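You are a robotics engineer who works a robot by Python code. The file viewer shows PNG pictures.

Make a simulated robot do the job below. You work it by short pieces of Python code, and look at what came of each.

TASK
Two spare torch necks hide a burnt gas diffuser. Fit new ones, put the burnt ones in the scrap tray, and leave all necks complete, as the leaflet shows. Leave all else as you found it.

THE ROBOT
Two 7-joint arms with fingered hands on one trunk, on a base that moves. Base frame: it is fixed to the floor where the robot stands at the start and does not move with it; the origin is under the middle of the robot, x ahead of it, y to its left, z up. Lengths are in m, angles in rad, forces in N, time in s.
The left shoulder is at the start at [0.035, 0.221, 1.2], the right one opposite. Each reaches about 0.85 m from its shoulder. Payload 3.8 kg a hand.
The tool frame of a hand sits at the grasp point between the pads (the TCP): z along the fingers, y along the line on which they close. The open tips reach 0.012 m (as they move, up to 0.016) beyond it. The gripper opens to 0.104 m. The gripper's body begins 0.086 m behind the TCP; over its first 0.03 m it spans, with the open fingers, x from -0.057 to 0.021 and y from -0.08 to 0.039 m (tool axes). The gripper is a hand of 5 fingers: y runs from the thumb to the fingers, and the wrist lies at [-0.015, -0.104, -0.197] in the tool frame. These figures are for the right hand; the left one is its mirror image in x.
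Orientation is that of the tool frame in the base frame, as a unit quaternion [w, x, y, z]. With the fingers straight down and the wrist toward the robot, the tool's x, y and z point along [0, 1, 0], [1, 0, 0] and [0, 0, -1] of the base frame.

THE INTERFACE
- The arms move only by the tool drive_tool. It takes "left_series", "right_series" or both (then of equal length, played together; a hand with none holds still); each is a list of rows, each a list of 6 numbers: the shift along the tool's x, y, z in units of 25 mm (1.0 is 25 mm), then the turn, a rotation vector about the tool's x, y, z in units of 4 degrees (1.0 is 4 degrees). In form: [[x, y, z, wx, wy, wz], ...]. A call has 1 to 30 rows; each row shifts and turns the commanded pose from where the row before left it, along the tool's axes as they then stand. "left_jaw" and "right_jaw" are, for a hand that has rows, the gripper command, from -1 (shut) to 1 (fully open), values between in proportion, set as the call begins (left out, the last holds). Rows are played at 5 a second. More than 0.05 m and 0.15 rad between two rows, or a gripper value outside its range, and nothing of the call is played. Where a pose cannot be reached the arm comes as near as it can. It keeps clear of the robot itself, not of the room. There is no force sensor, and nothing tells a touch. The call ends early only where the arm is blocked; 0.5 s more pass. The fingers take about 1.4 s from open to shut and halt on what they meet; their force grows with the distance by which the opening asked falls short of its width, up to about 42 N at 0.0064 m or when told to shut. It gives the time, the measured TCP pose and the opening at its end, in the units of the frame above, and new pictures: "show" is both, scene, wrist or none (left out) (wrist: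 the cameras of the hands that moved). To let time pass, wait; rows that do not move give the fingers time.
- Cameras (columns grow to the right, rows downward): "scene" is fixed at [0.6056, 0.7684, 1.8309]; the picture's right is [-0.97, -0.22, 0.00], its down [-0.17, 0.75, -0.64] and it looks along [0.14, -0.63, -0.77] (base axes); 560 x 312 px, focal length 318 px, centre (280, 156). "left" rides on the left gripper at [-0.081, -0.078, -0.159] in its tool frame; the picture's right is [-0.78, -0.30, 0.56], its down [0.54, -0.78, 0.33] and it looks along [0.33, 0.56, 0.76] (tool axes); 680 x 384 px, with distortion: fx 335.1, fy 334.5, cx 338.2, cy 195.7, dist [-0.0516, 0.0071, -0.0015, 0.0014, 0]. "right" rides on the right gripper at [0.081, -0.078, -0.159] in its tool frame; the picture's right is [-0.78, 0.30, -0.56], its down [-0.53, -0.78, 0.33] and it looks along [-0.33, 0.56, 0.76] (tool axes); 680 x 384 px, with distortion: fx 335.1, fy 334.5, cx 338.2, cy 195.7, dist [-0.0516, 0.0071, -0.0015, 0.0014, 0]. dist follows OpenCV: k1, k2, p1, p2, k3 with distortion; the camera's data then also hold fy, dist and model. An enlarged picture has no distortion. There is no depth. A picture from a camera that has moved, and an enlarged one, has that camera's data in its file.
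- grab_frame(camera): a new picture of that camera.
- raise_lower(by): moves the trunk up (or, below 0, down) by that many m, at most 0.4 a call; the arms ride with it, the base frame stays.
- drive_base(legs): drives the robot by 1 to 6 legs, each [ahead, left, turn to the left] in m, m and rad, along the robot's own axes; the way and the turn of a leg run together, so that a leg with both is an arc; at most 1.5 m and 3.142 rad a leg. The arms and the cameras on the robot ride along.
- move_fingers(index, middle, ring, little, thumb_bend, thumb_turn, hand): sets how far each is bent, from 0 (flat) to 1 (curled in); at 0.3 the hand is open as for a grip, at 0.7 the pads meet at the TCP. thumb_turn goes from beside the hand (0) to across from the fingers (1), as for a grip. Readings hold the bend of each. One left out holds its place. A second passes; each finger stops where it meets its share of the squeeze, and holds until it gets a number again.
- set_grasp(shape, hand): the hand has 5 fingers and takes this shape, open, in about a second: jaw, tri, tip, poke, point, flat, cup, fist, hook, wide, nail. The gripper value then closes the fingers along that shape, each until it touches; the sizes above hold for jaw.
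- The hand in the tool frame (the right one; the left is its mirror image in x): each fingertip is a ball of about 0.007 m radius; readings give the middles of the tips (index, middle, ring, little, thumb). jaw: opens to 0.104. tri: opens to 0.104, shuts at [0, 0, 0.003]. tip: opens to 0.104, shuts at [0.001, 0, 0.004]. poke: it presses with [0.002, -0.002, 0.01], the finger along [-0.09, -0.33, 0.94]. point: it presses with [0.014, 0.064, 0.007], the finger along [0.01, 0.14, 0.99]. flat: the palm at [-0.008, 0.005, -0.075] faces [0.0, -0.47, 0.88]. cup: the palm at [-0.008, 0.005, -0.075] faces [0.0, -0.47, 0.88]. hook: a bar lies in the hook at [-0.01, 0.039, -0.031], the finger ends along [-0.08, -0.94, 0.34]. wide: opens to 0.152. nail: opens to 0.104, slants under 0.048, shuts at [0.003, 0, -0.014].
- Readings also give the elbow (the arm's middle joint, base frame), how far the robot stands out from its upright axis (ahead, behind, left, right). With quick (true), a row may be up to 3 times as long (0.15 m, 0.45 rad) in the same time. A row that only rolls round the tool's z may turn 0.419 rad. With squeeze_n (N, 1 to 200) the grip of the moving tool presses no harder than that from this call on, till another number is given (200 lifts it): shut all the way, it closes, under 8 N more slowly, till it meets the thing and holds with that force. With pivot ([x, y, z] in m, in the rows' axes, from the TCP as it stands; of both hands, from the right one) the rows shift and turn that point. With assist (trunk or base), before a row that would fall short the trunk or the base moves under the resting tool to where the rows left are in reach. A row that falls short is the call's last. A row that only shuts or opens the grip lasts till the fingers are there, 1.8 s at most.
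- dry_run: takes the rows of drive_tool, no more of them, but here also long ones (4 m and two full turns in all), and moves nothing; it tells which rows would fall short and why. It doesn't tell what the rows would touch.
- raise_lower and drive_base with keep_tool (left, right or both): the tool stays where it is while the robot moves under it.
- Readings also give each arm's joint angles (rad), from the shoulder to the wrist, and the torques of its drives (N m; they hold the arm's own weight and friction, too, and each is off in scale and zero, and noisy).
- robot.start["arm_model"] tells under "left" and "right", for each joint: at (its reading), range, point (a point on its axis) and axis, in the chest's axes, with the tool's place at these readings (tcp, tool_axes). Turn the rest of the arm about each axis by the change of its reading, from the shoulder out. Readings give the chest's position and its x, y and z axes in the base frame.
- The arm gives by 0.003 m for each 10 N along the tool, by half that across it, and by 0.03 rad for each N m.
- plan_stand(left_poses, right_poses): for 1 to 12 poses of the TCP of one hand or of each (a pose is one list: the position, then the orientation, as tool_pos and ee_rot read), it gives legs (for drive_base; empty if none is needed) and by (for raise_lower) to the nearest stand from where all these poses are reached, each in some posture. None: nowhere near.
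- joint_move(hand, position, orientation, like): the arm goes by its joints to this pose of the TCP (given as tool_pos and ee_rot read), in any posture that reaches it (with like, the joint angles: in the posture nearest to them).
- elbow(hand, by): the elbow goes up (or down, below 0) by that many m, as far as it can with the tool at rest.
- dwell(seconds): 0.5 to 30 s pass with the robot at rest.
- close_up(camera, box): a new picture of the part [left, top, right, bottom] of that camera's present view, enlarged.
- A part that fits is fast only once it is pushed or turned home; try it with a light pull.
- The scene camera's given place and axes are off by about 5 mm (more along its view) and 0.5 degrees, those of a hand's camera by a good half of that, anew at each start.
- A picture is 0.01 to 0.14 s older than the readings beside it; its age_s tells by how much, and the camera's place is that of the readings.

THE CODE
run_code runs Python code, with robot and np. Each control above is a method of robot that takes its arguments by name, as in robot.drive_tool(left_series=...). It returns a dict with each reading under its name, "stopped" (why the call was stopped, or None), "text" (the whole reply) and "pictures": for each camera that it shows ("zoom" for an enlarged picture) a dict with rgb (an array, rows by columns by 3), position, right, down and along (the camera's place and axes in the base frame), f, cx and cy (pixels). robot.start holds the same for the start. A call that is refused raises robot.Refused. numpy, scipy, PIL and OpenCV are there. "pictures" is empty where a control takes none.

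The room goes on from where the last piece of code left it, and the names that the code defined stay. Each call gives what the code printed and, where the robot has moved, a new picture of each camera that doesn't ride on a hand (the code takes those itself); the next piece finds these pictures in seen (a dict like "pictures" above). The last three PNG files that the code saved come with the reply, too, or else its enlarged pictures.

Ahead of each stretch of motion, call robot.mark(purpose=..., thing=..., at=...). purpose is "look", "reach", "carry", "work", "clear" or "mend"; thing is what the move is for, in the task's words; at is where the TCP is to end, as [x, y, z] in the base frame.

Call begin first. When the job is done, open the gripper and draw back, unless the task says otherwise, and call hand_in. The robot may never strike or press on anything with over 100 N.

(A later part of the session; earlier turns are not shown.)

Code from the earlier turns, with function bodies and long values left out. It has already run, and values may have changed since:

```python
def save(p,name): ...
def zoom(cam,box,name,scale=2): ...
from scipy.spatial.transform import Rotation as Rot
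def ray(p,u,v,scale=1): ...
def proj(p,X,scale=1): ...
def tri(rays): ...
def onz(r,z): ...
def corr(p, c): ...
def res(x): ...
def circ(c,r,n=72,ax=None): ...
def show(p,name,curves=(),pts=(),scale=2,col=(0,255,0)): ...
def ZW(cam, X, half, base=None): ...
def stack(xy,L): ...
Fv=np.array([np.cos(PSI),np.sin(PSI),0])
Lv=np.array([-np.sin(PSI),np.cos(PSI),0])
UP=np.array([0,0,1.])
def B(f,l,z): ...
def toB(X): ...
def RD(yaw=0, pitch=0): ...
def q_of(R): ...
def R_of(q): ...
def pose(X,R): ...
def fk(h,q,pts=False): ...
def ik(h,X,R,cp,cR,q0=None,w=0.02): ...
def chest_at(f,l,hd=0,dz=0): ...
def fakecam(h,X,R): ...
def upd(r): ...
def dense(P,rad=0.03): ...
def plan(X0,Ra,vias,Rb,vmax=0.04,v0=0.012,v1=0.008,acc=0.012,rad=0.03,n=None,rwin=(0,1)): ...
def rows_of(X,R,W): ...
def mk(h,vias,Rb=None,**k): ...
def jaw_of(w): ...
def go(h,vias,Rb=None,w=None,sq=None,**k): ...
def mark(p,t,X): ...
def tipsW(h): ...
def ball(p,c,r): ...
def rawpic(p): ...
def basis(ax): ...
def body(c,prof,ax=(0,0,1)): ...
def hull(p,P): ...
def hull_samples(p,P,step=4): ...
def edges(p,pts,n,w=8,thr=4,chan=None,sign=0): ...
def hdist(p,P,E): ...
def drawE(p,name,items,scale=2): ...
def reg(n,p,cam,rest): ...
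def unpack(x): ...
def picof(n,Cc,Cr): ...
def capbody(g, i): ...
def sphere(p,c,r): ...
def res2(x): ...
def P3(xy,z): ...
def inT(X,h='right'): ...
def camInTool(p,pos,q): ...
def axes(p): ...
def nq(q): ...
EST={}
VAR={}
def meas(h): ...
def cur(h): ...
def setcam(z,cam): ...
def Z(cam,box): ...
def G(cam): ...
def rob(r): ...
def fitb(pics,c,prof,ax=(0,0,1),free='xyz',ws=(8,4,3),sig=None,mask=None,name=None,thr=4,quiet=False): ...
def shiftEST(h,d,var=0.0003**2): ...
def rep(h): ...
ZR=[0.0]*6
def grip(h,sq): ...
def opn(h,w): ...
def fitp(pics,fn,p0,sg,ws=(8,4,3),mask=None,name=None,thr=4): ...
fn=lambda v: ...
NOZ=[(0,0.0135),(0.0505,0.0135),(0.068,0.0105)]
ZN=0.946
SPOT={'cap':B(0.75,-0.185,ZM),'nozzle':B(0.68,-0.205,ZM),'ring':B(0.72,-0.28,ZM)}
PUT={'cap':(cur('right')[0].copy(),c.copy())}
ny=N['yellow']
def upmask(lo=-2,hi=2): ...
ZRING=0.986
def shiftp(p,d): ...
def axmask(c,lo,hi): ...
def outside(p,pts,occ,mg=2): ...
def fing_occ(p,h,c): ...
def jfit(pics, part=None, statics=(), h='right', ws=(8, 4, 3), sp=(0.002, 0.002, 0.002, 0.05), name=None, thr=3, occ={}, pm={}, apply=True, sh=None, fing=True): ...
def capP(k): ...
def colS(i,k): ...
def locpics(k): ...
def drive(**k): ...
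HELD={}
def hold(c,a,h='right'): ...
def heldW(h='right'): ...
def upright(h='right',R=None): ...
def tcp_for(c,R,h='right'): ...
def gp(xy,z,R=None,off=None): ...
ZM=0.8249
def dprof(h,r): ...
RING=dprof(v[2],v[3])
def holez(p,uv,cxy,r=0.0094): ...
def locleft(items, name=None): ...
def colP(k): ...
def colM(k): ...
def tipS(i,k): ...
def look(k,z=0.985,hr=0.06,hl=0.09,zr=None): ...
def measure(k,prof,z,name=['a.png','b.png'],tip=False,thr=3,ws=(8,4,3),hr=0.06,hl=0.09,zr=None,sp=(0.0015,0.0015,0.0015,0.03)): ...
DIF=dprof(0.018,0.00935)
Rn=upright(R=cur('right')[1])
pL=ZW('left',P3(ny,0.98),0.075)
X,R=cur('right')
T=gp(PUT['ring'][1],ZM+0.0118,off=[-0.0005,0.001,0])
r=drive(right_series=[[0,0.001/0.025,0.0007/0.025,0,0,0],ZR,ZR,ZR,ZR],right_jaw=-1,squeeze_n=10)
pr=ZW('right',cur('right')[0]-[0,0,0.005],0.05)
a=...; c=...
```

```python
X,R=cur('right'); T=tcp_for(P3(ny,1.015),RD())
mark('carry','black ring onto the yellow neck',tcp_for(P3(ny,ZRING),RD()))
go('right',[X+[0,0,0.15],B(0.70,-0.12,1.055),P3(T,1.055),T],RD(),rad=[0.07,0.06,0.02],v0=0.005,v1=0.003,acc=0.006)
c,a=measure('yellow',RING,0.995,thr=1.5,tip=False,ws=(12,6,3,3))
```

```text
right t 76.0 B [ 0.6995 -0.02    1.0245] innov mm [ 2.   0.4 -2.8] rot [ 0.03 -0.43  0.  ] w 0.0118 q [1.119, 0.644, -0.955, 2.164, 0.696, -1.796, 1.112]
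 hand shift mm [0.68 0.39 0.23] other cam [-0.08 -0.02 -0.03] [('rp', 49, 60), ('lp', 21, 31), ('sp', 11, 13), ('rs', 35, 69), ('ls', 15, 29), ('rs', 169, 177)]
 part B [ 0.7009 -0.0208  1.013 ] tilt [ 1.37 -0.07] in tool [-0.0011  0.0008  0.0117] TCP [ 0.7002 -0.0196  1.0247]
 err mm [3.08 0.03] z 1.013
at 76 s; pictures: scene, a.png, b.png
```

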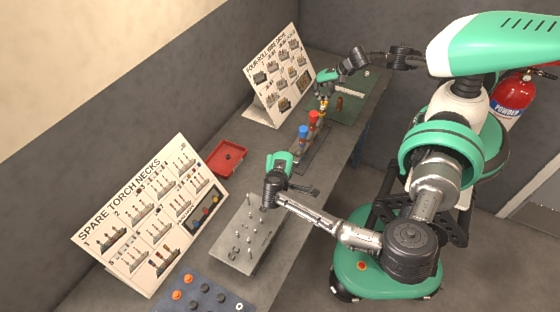

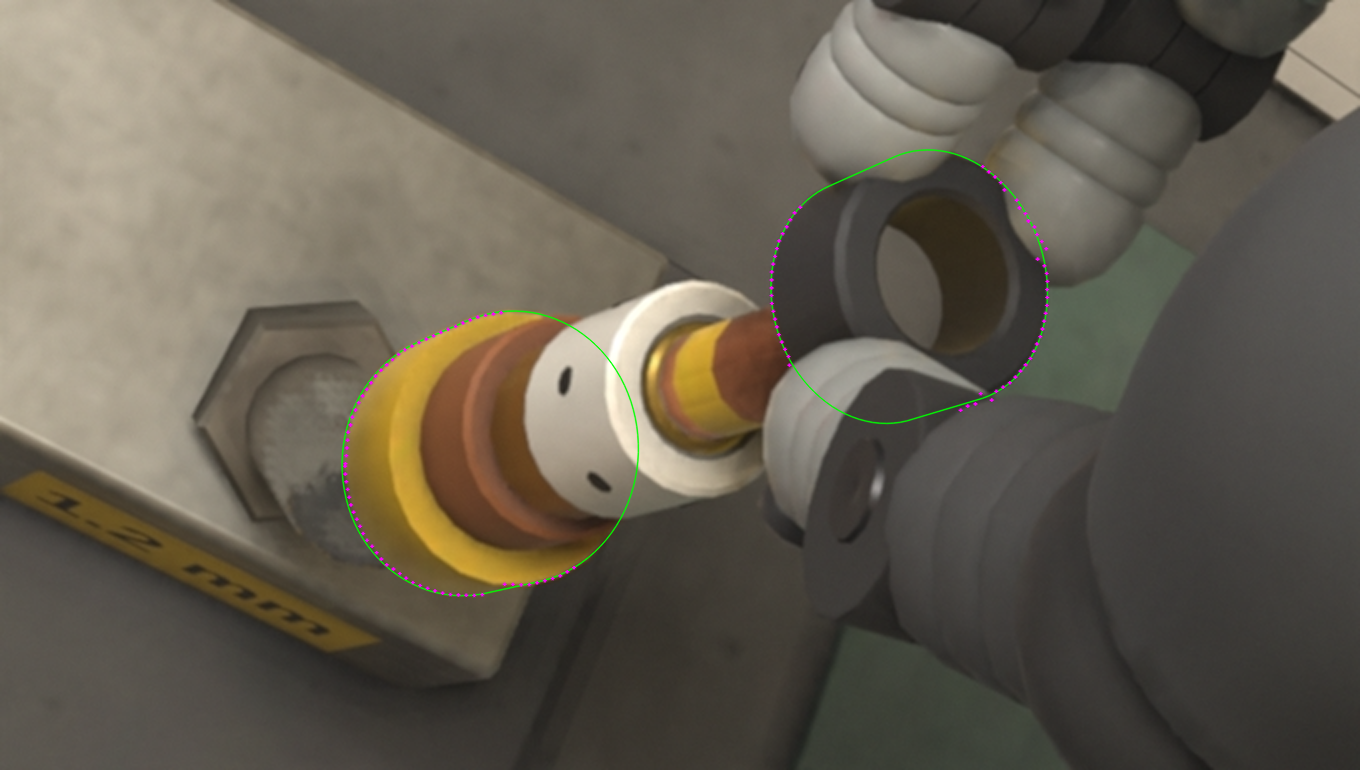

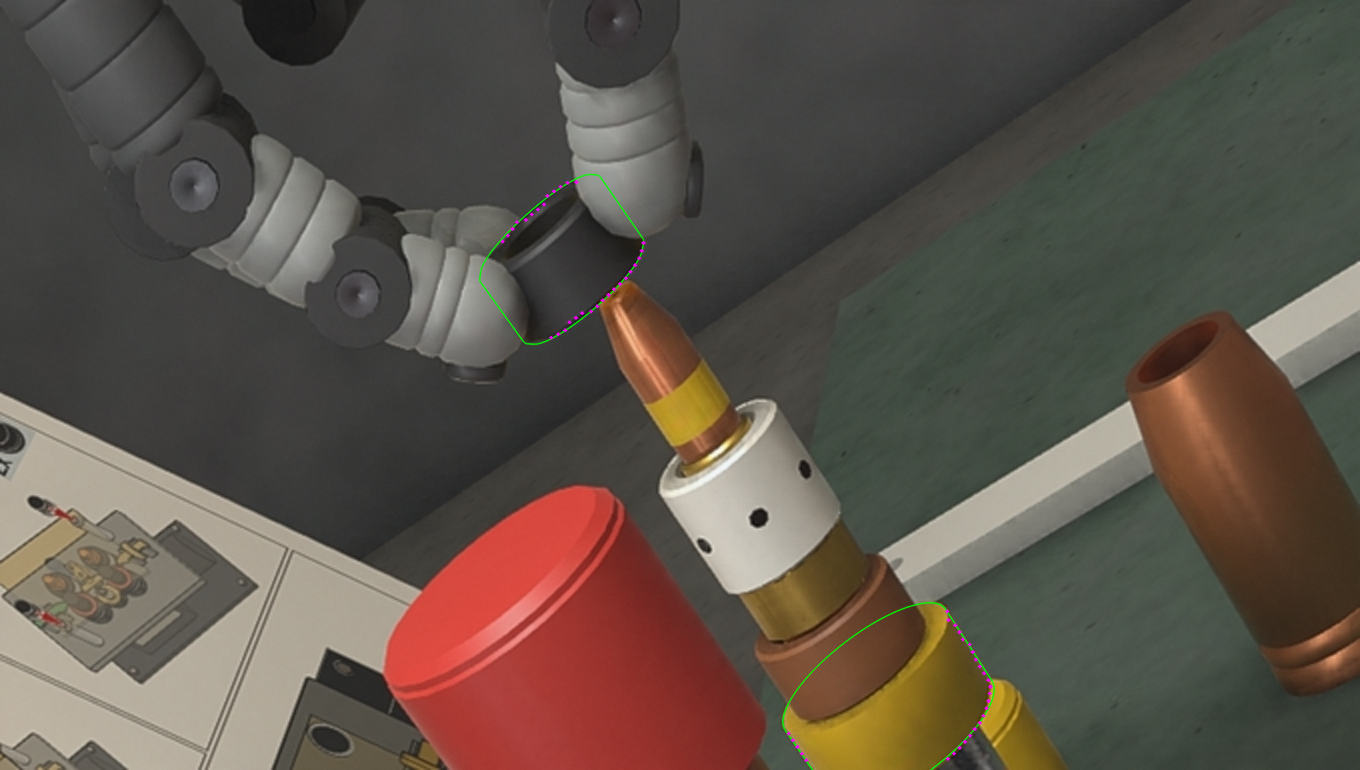

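```python
Rn=RD(); T=tcp_for(P3(ny,0.9905),Rn)
go('right',[tcp_for(P3(ny,1.0115),Rn),T],Rn,rad=0.002,vmax=0.005,v0=0.002,v1=0.003,acc=0.001)
c,a=measure('yellow',RING,0.99,thr=1.5)
```

```text
right t 77.7 B [ 0.6968 -0.0194  1.0018] innov mm [-0.9  0.9 -1.3] rot [-0.04  0.27  0.03] w 0.0103 q [1.065, 0.667, -0.977, 2.182, 0.651, -1.745, 1.129]
 hand shift mm [ 0.16  0.96 -0.42] other cam [-0.16 -0.08  0.06] [('rp', 33, 52), ('lp', 18, 30), ('sp', 4, 9), ('rs', 51, 71), ('ls', 25, 37), ('rs', 165, 180)]
 part B [ 0.6975 -0.0195  0.9898] tilt [ 2.94 -0.66] in tool [-0.0011  0.0005  0.0115] TCP [ 0.6969 -0.0184  1.0013]
 err mm [-0.39  1.28] z 0.9898
at 78 s; pictures: scene, a.png, b.png
```

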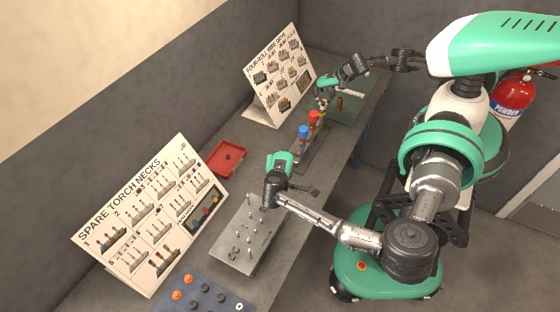

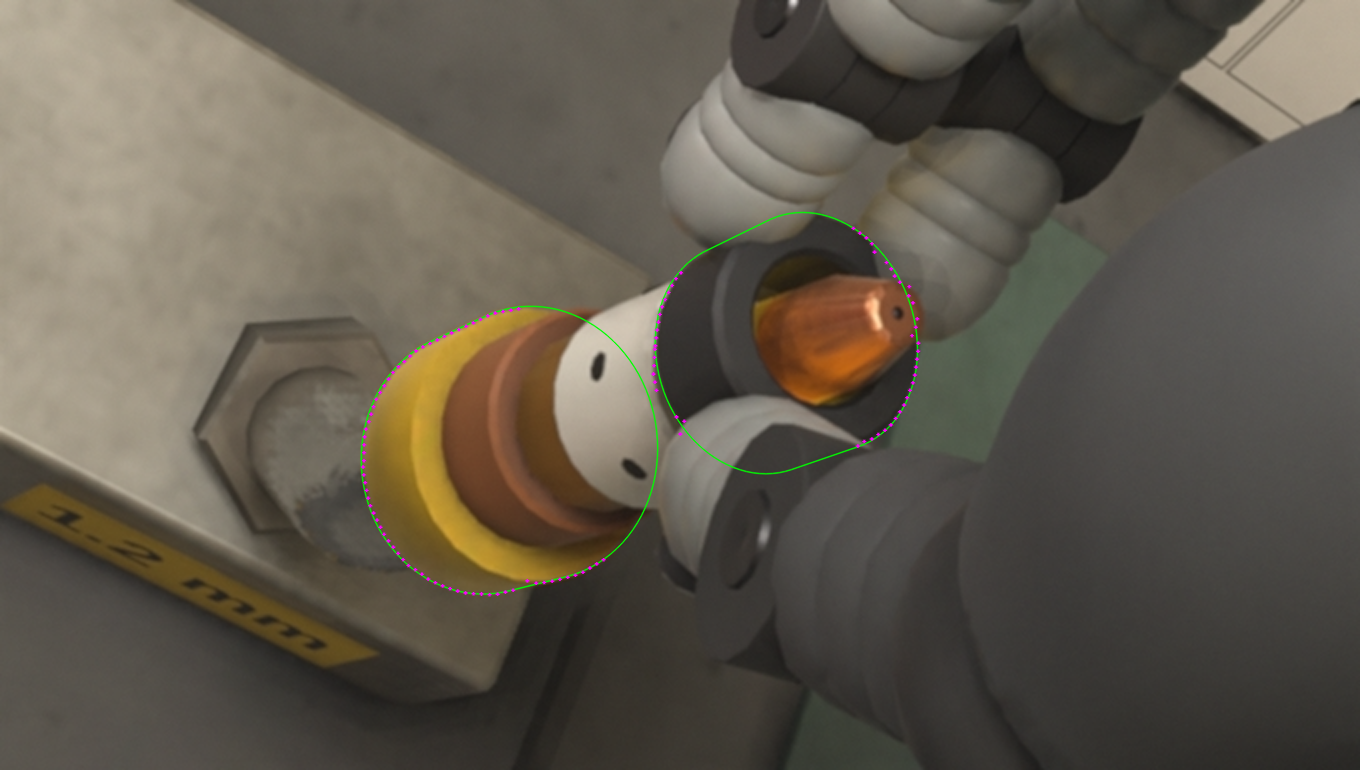

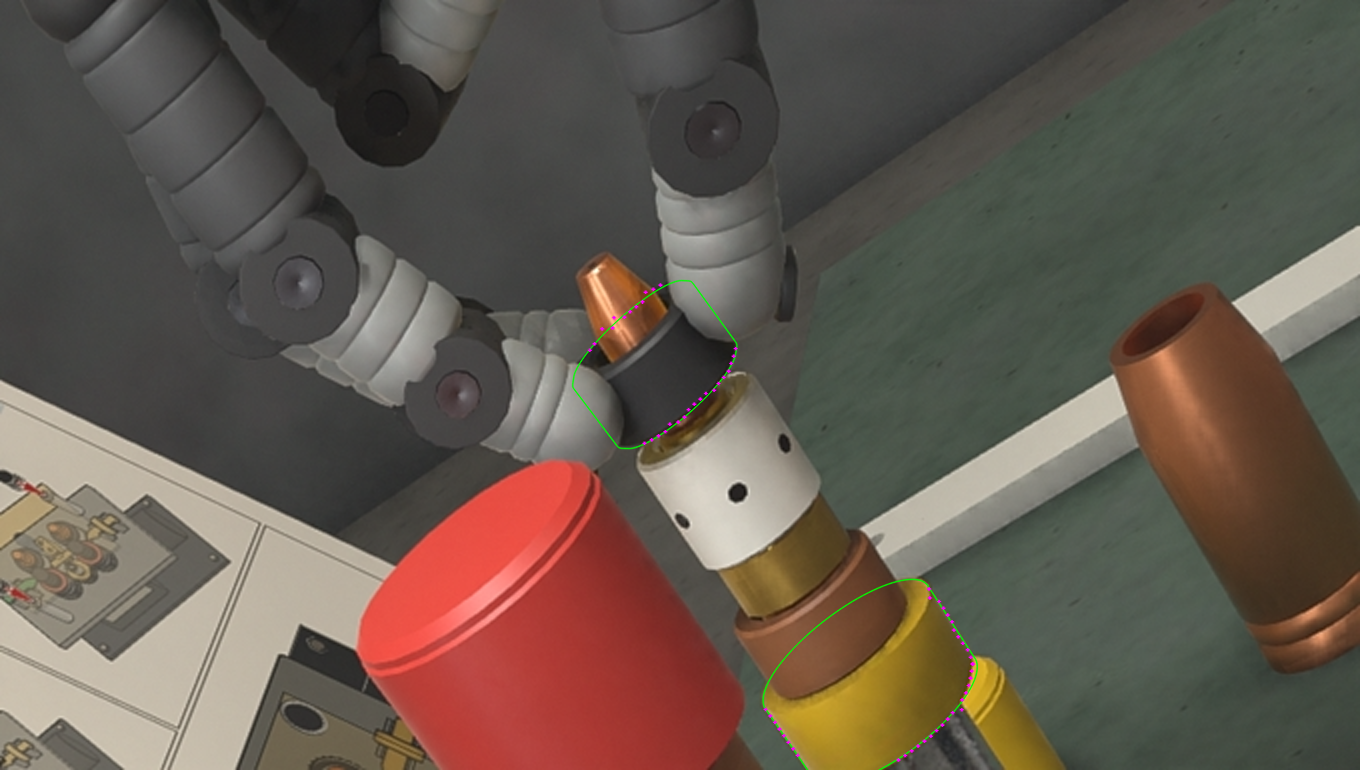

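```python
Rn=Rot.from_rotvec(-np.radians(1.5)*Lv).as_matrix()@RD(); T=tcp_for(P3(ny,0.9833),Rn)
mark('work','black ring on the yellow neck',T)
go('right',[tcp_for(P3(ny,0.9888),Rn),T],Rn,rad=0.001,n=4,vmax=0.002,v0=0.002,v1=0.002)
Tc=T.copy()
HELD['right']=(HELD['right'][0]-[0,0,0.001],HELD['right'][1])
c,a=measure('yellow',RING,0.99,thr=1.5)
```

```text
right t 78.7 B [ 0.6969 -0.0201  0.9954] innov mm [-0.3 -1.6  2.1] rot [-1.31 -0.01 -0.01] w 0.0107 q [1.049, 0.682, -0.99, 2.201, 0.618, -1.73, 1.138]
 hand shift mm [-0.34 -0.22  1.24] other cam [-0.18 -0.08  0.04] [('rp', 44, 56), ('lp', 17, 30), ('sp', 8, 11), ('rs', 34, 71), ('ls', 24, 37), ('rs', 165, 182)]
 part B [ 0.6975 -0.0214  0.9849] tilt [ 1.12 -1.21] in tool [-0.0011  0.0006  0.0117] TCP [ 0.6966 -0.0203  0.9966]
 err mm [-0.36 -0.62] z 0.9849
at 79 s; pictures: scene, a.png, b.png
```

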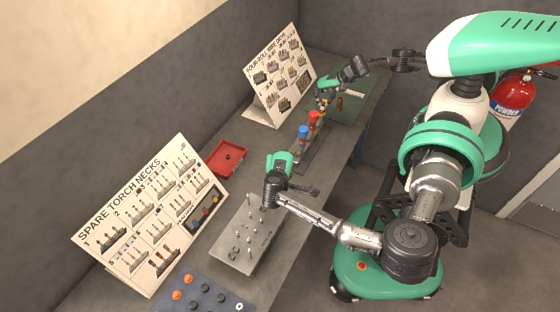

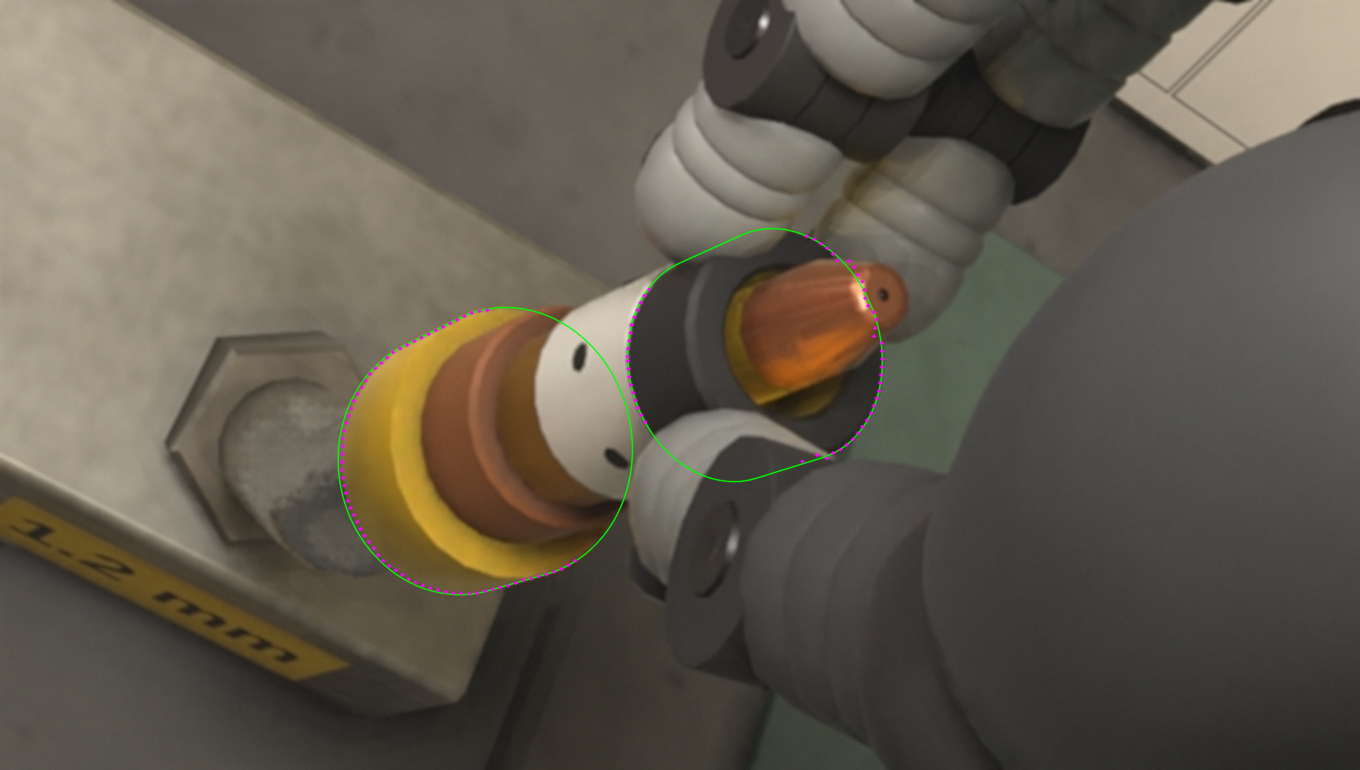

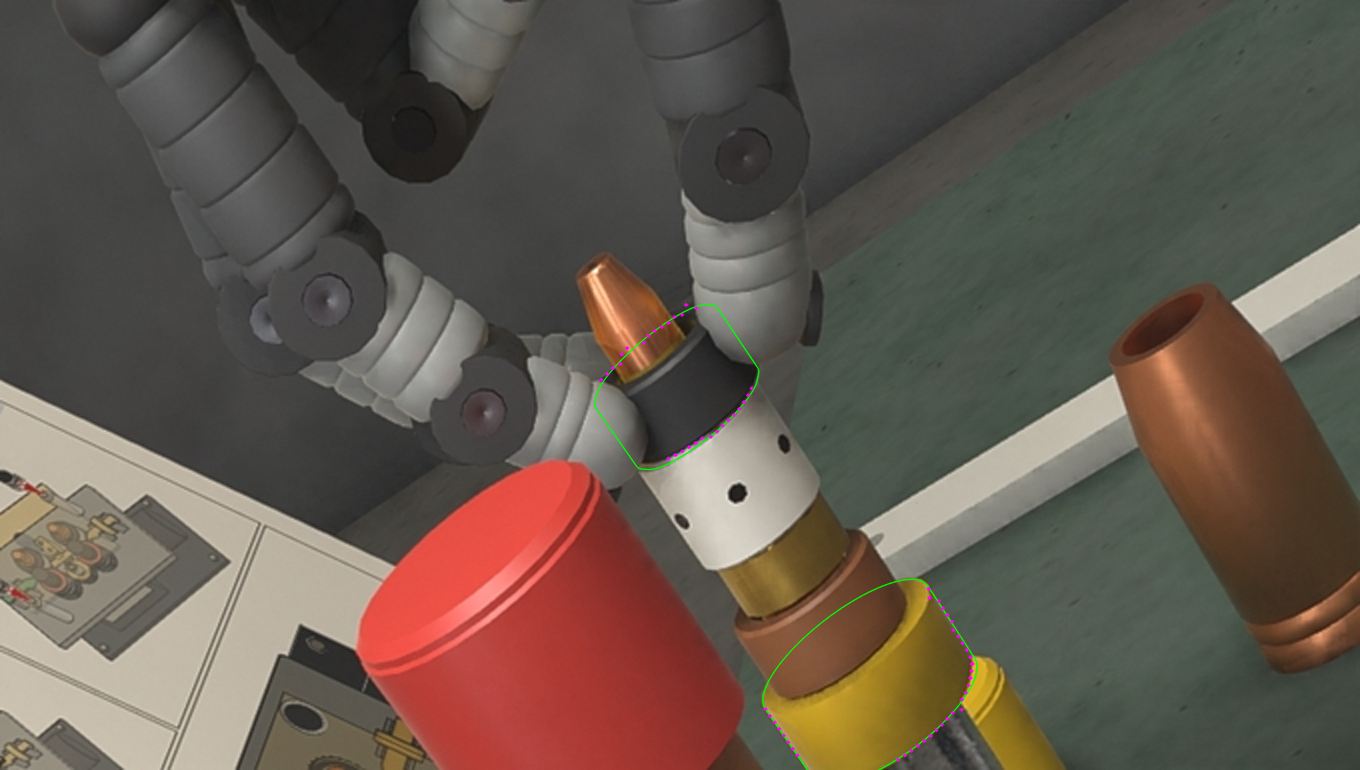

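```python
EST['right']=(Tc.copy(),cur('right')[1]); VAR['right']=0.001**2
mark('clear','black ring on the yellow neck',P3(Tc,1.04))
opn('right',0.047)
pL=ZW('left',P3(ny,0.982),0.075); show(pL,'a.png')
pics,st,pm=look('yellow'); jfit(pics,(P3(ny,ZRING),RING,UP),st,pm=pm,thr=1.5,fing=False)
X,R=cur('right'); T=gp(PUT['nozzle'][1],ZM+0.0445,off=[-0.001,0.0004,0])
mark('reach','nozzle of the yellow neck',T)
go('right',[P3(X,1.05),B(0.682,-0.17,1.03),T+[0,0,0.11],T],RD(),rad=[0.025,0.06,0.04],v0=0.008,v1=0.004,acc=0.006)
pr=ZW('right',cur('right')[0]-[0,0,0.02],0.07); pL=ZW('left',SPOT['nozzle']+[0,0,0.025],0.14); pS=ZW('scene',SPOT['nozzle']+[0,0,0.03],0.2)
c,a=jfit([pr,pL,pS],(PUT['nozzle'][1],NOZ,UP),sp=(0.001,0.001,0.0003,1e-5),name=['b.png'],ws=(12,6,3))
```

```text
right t 80.4 B [ 0.6963 -0.0202  0.9956] innov mm [-1.  -0.8  1. ] rot [-1.32 -0.    0.  ] w 0.0468 q [1.047, 0.682, -0.99, 2.201, 0.616, -1.728, 1.138]
 hand shift mm [ 0.09 -0.03  0.09] other cam [-0.03 -0.01  0.  ] [('rp', 92, 102), ('lp', 43, 60), ('sp', 18, 26), ('rs', 36, 73), ('ls', 34, 51), ('rs', 159, 182)]
 part B [ 0.6971 -0.0213  0.9854] tilt [ 0.42 -0.35] in tool [-0.001   0.0005  0.0102] TCP [ 0.6964 -0.0203  0.9956]
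right t 83.6 B [ 0.6812 -0.2035  0.8699] innov mm [ 1.3 -0.7  0.8] rot [-0.4  -0.3   0.06] w 0.047 q [0.508, 1.3, -0.789, 2.21, 0.613, -1.042, 1.004]
 hand shift mm [ 0.45 -0.46  0.28] other cam [-0.31  0.06 -0.26] [('rp', 150, 173), ('lp', 98, 111), ('sp', 36, 60)]
 part B [ 0.6806 -0.2041  0.8252] tilt [0. 0.] in tool [ 0.0001 -0.0014  0.045 ] TCP [ 0.6816 -0.2039  0.8702]
at 84 s; pictures: scene, a.png, b.png
```

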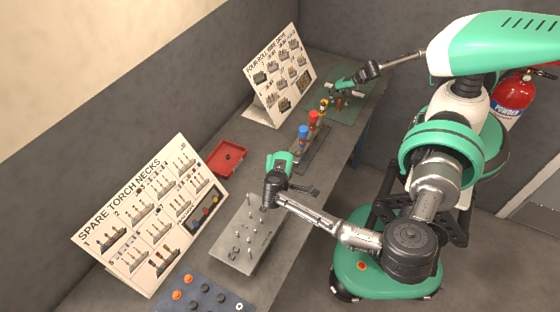

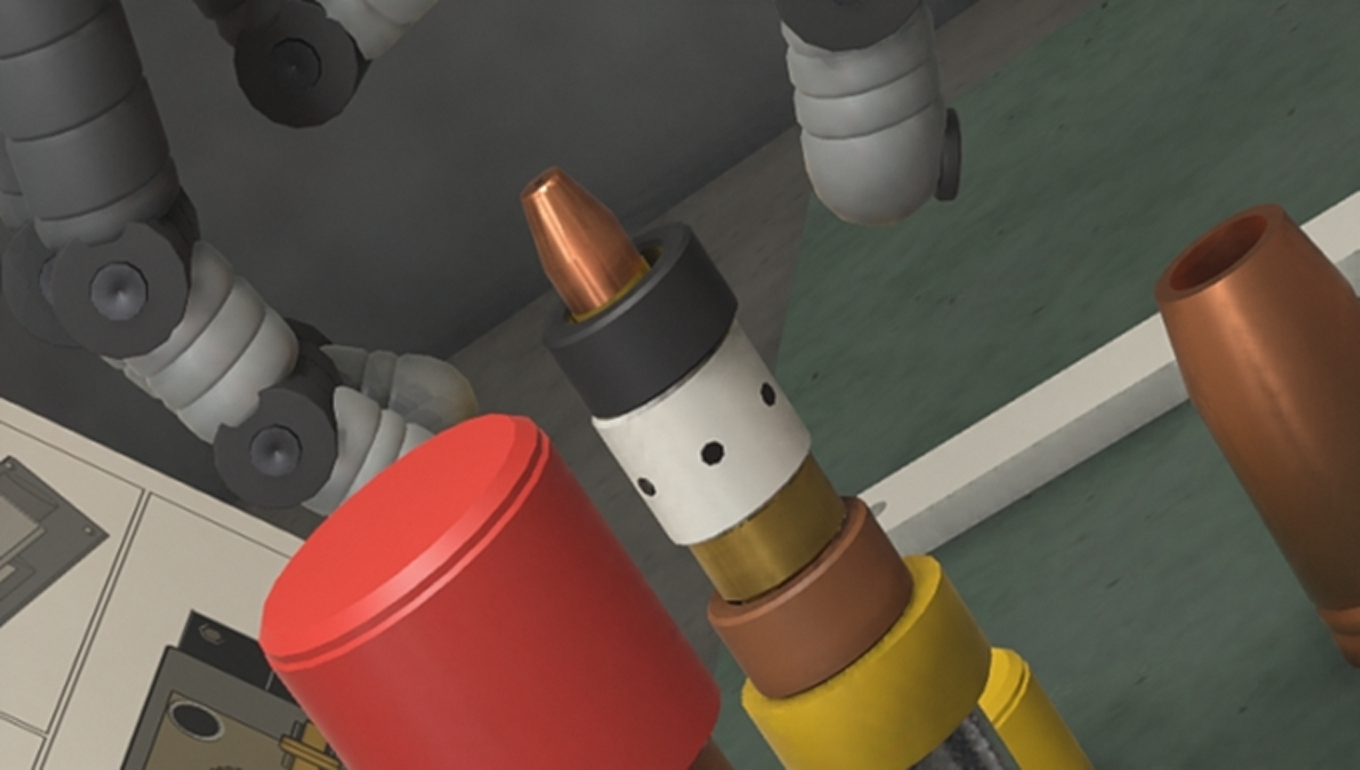

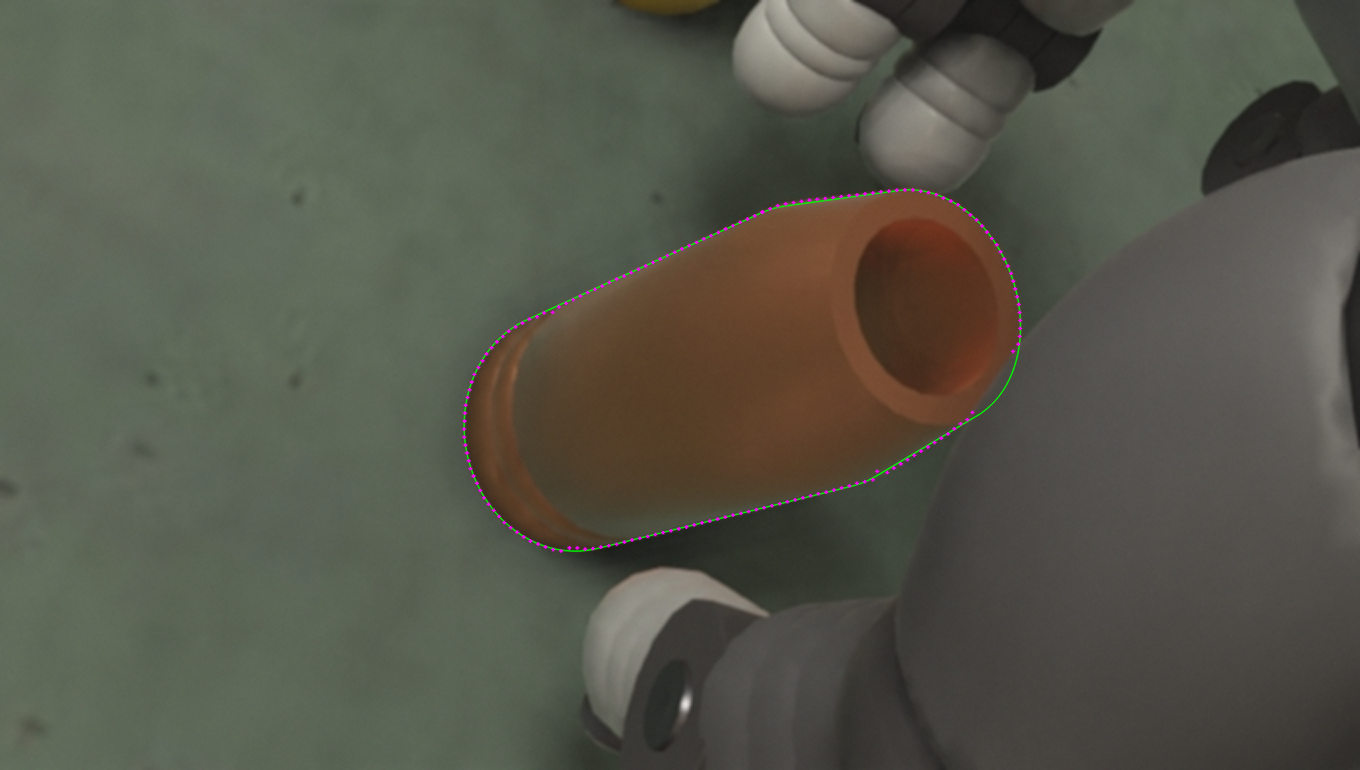

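```python
def gripc(o,want,sq,h='right'):
    d=np.array(o)-np.array(want)
    r=drive(**{h+'_series':[[float(d[0]/0.025),float(d[1]/0.025),float(d[2]/0.025),0,0,0],ZR],h+'_jaw':-1,'squeeze_n':sq}); print(np.array(r[h+'_fingertips'])[[0,1,4]].tolist())
gripc(inT(c),[-0.001,0.0003,0.045],22)
pr=ZW('right',cur('right')[0]-[0,0,0.02],0.07); pL=ZW('left',SPOT['nozzle']+[0,0,0.025],0.14); pS=ZW('scene',SPOT['nozzle']+[0,0,0.03],0.2)
c,a=jfit([pr,pL,pS],(c,NOZ,UP),sp=(0.0015,0.0015,0.0005,0.03),ws=(8,4,3)); hold(c,a)
X,R=cur('right'); Rn=upright(); T=tcp_for(P3(ny,1.017),Rn)
mark('carry','nozzle onto the yellow neck',tcp_for(P3(ny,ZN),Rn))
go('right',[X+[0,0,0.16],B(0.692,-0.10,1.085),P3(T,1.085),T],Rn,rad=[0.08,0.05,0.02],v0=0.005,v1=0.003,acc=0.006)
c,a=measure('yellow',NOZ,1.005,hr=0.08,hl=0.13,zr=1.008,ws=(12,6,3,3),name=['a.png','b.png'])
```

```text
right t 84.4 B [ 0.6799 -0.2026  0.8702] innov mm [-0.5  0.7 -0.1] rot [-0.41 -0.46 -0.01] w 0.0311 q [0.504, 1.302, -0.789, 2.217, 0.607, -1.044, 1.011]
[[0.0078, 0.0208, 0.0037], [-0.008, 0.021, 0.0045], [0.0002, -0.024, 0.0037]]
 hand shift mm [-0.32  0.15 -0.14] other cam [-0.22  0.05 -0.22] [('rp', 124, 141), ('lp', 89, 110), ('sp', 42, 56)]
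 part B [ 0.6807 -0.2036  0.8257] tilt [-1.73  0.78] in tool [-0.0008  0.0008  0.0443] TCP [ 0.6795 -0.2025  0.87  ]
right t 88.1 B [ 0.6974 -0.0207  1.0615] innov mm [-1.  -0.7  0.3] rot [1.68 0.71 0.08] w 0.0169 q [1.304, 0.688, -1.011, 2.142, 0.89, -1.789, 1.171]
 hand shift mm [ 0.43 -0.35  0.37] other cam [0.02 0.04 0.02] [('rp', 87, 97), ('lp', 75, 80), ('sp', 43, 53), ('rs', 47, 49), ('ls', 26, 35), ('rs', 161, 176)]
 part B [ 0.6965 -0.0223  1.0169] tilt [ 2.74 -1.57] in tool [-0.0017  0.0001  0.045 ] TCP [ 0.6978 -0.0211  1.0619]
 err mm [-1.32 -1.45] z 1.0169
at 88 s; pictures: scene, a.png, b.png
```

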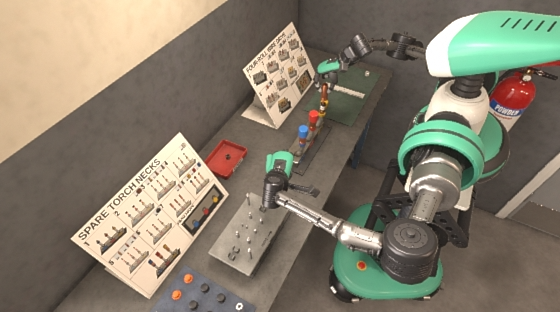

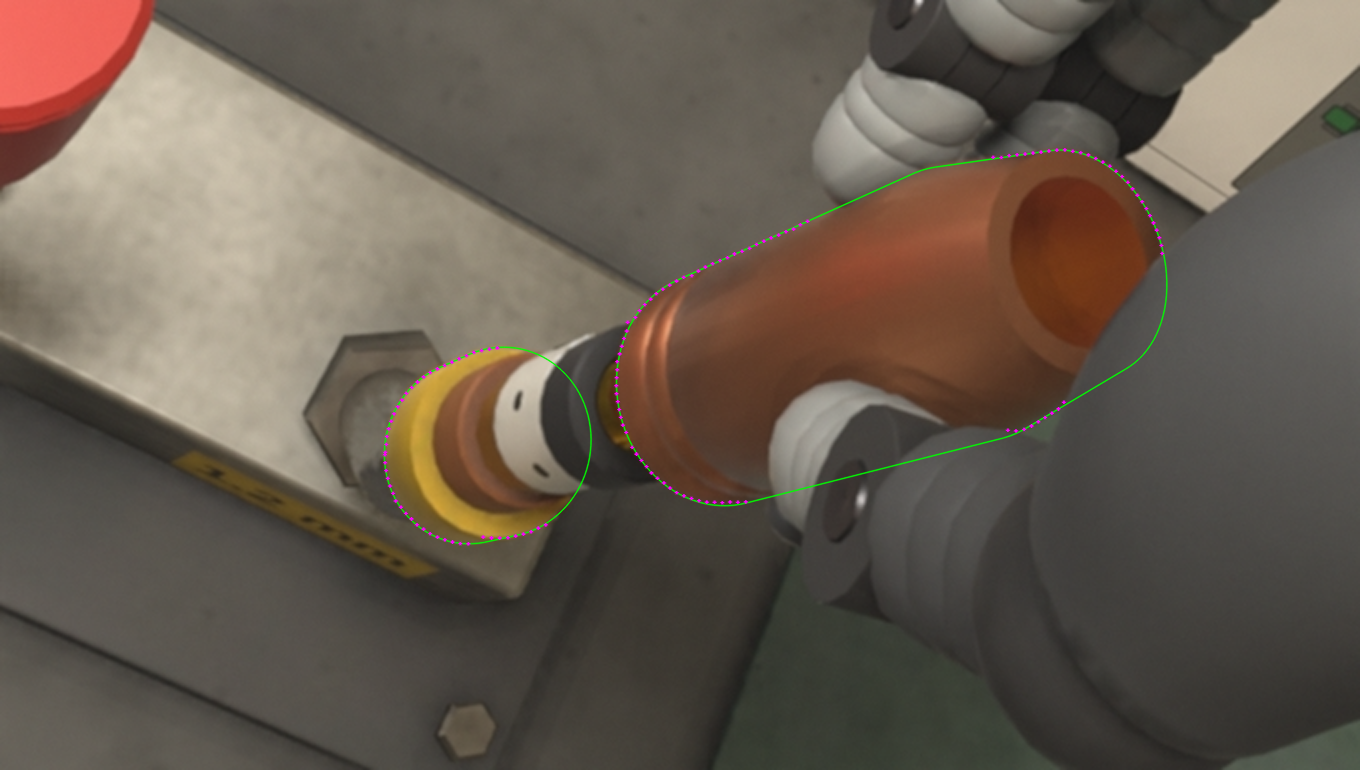

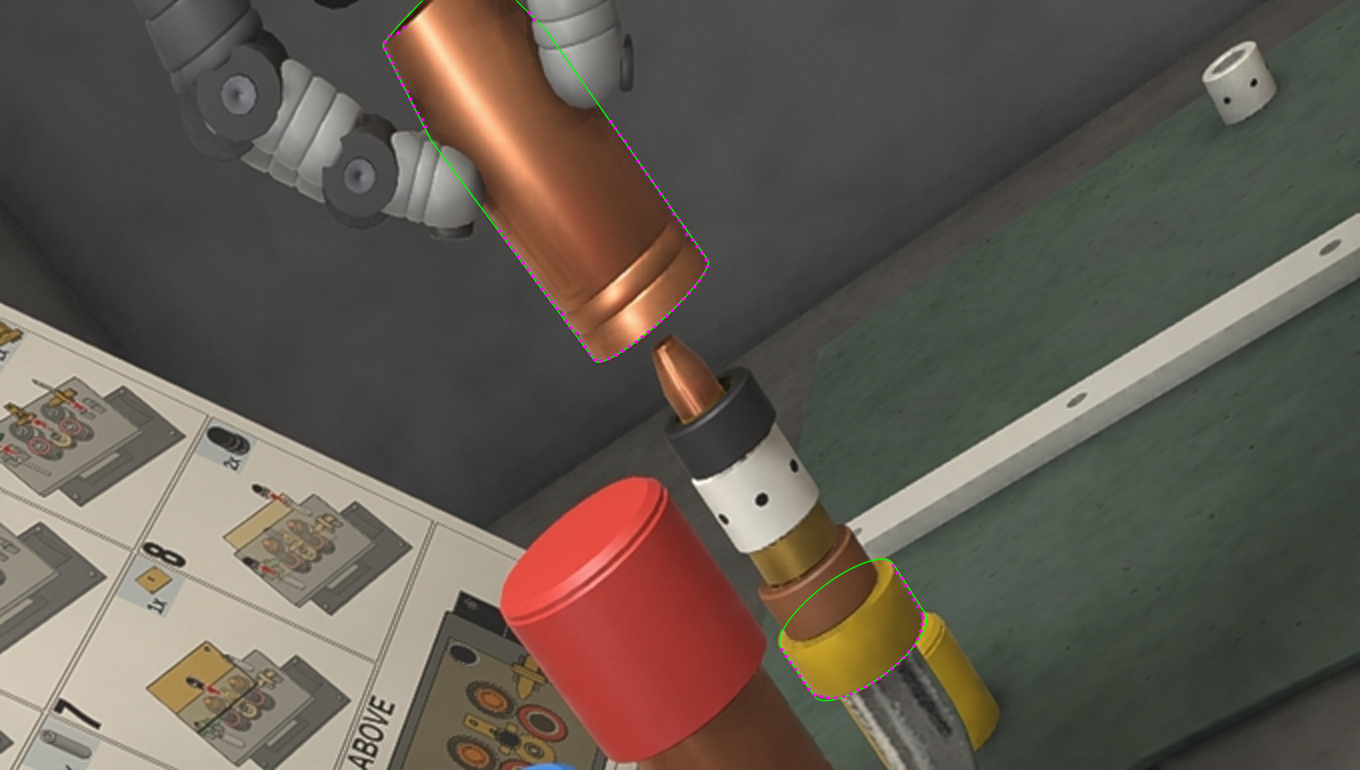

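```python
Rn=upright(); T=tcp_for(P3(ny,1.0005),Rn)
go('right',[tcp_for(P3(ny,1.011),Rn),T],Rn,rad=0.003,vmax=0.005,v0=0.004,v1=0.003,acc=0.002,rwin=(0,0.6))
c,a=measure('yellow',NOZ,1.0,hr=0.08,hl=0.12,zr=0.995,name=['a.png','b.png'])
```

```text
right t 89.2 B [ 0.6974 -0.0183  1.0452] innov mm [ 1.5  0.2 -1. ] rot [-1.07 -0.82  0.02] w 0.0169 q [1.279, 0.691, -1.061, 2.173, 0.799, -1.766, 1.19]
 hand shift mm [ 1.34 -0.24 -0.18] other cam [-0.03 -0.02  0.09] [('rp', 84, 94), ('lp', 100, 108), ('sp', 46, 50), ('rs', 24, 51), ('ls', 24, 38), ('rs', 169, 178)]
 part B [ 0.6998 -0.021   0.9998] tilt [ 0.03 -0.13] in tool [-0.0018  0.0002  0.0453] TCP [ 0.6987 -0.0186  1.045 ]
 err mm [ 1.91 -0.22] z 0.9998
at 89 s; pictures: scene, a.png, b.png
```

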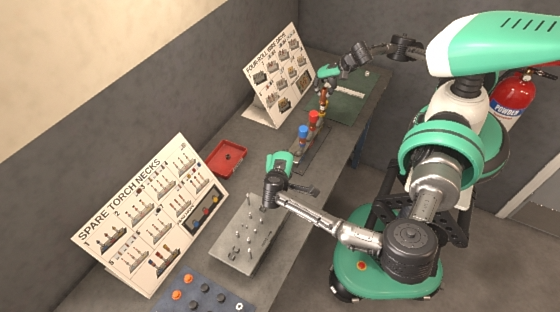

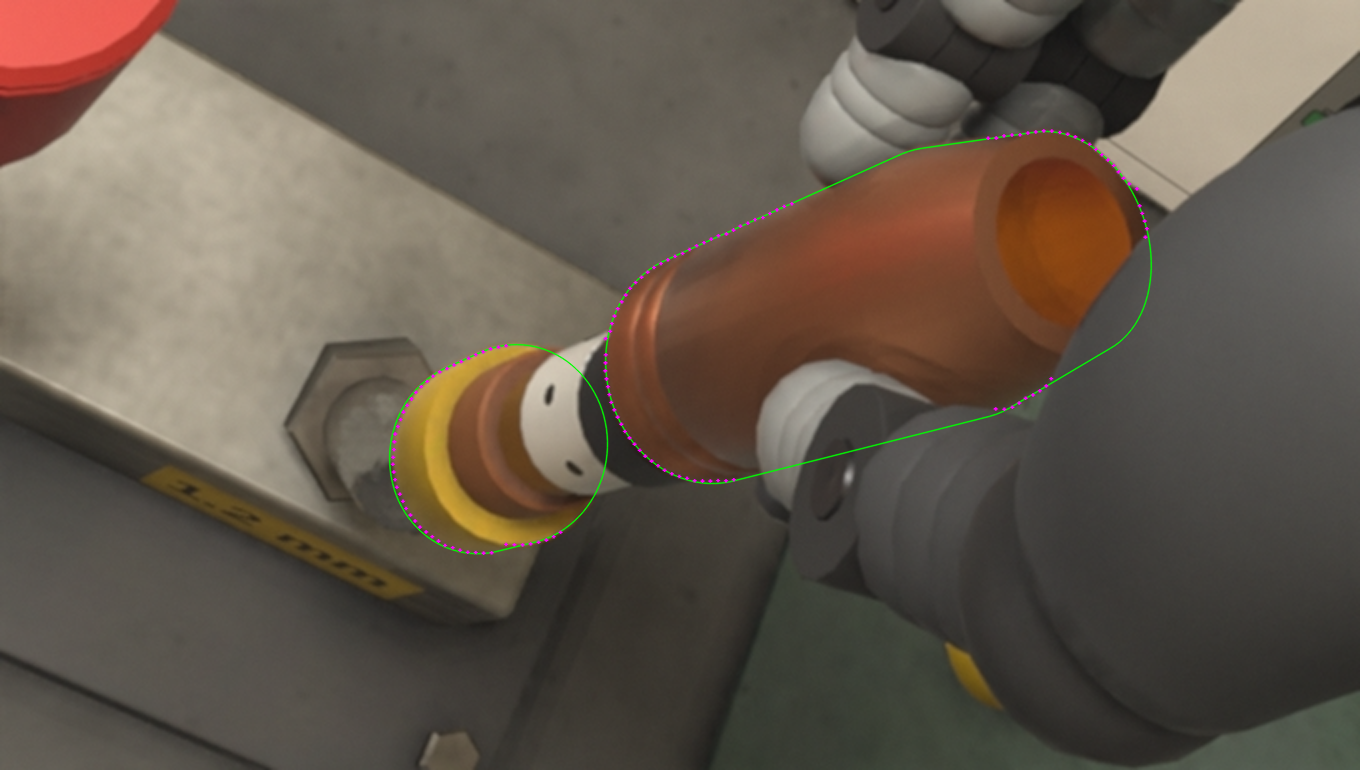

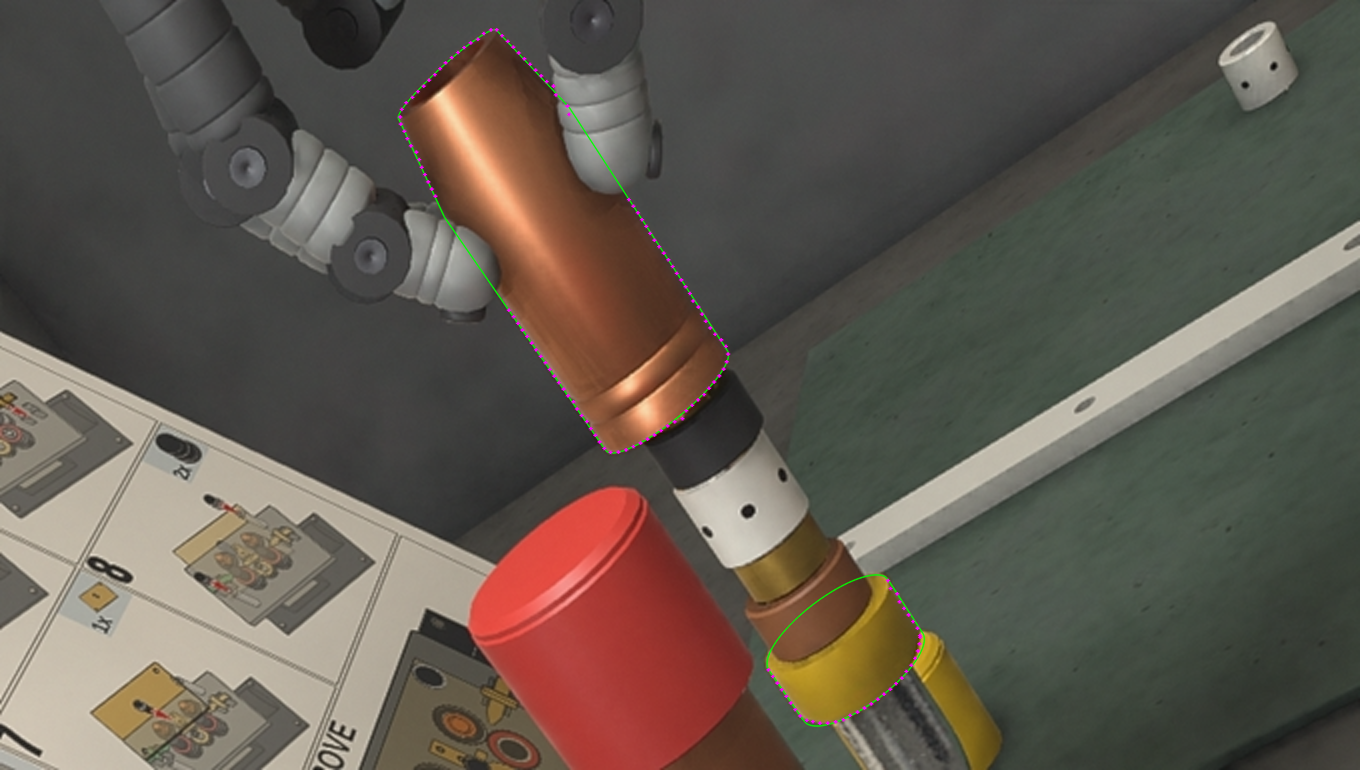

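```python
Rn=cur('right')[1]; T=tcp_for(P3(ny,0.9615),Rn)
go('right',[tcp_for(P3(ny,0.9995)-0.0003*Fv,Rn),T],Rn,rad=0.0008,vmax=0.007,v0=0.0015,v1=0.003,acc=0.001)
c,a=measure('yellow',NOZ,0.985,hr=0.07,hl=0.11,zr=0.978,name=['a.png','b.png'])
```

```text
right t 91.6 B [ 0.6962 -0.0187  1.0069] innov mm [-1.6 -0.9  0.5] rot [-1.24 -1.16  0.08] w 0.0173 q [1.21, 0.714, -1.114, 2.194, 0.714, -1.712, 1.211]
 hand shift mm [-0.46 -0.37  0.74] other cam [-0.17 -0.02 -0.15] [('rp', 81, 100), ('lp', 97, 111), ('sp', 41, 49), ('rs', 42, 61), ('ls', 27, 42), ('rs', 160, 181)]
 part B [ 0.6972 -0.0227  0.9631] tilt [-0.95  1.14] in tool [-0.0027  0.0005  0.0447] TCP [ 0.6957 -0.0191  1.0077]
 err mm [-0.63 -1.88] z 0.9631
at 92 s; pictures: scene, a.png, b.png
```

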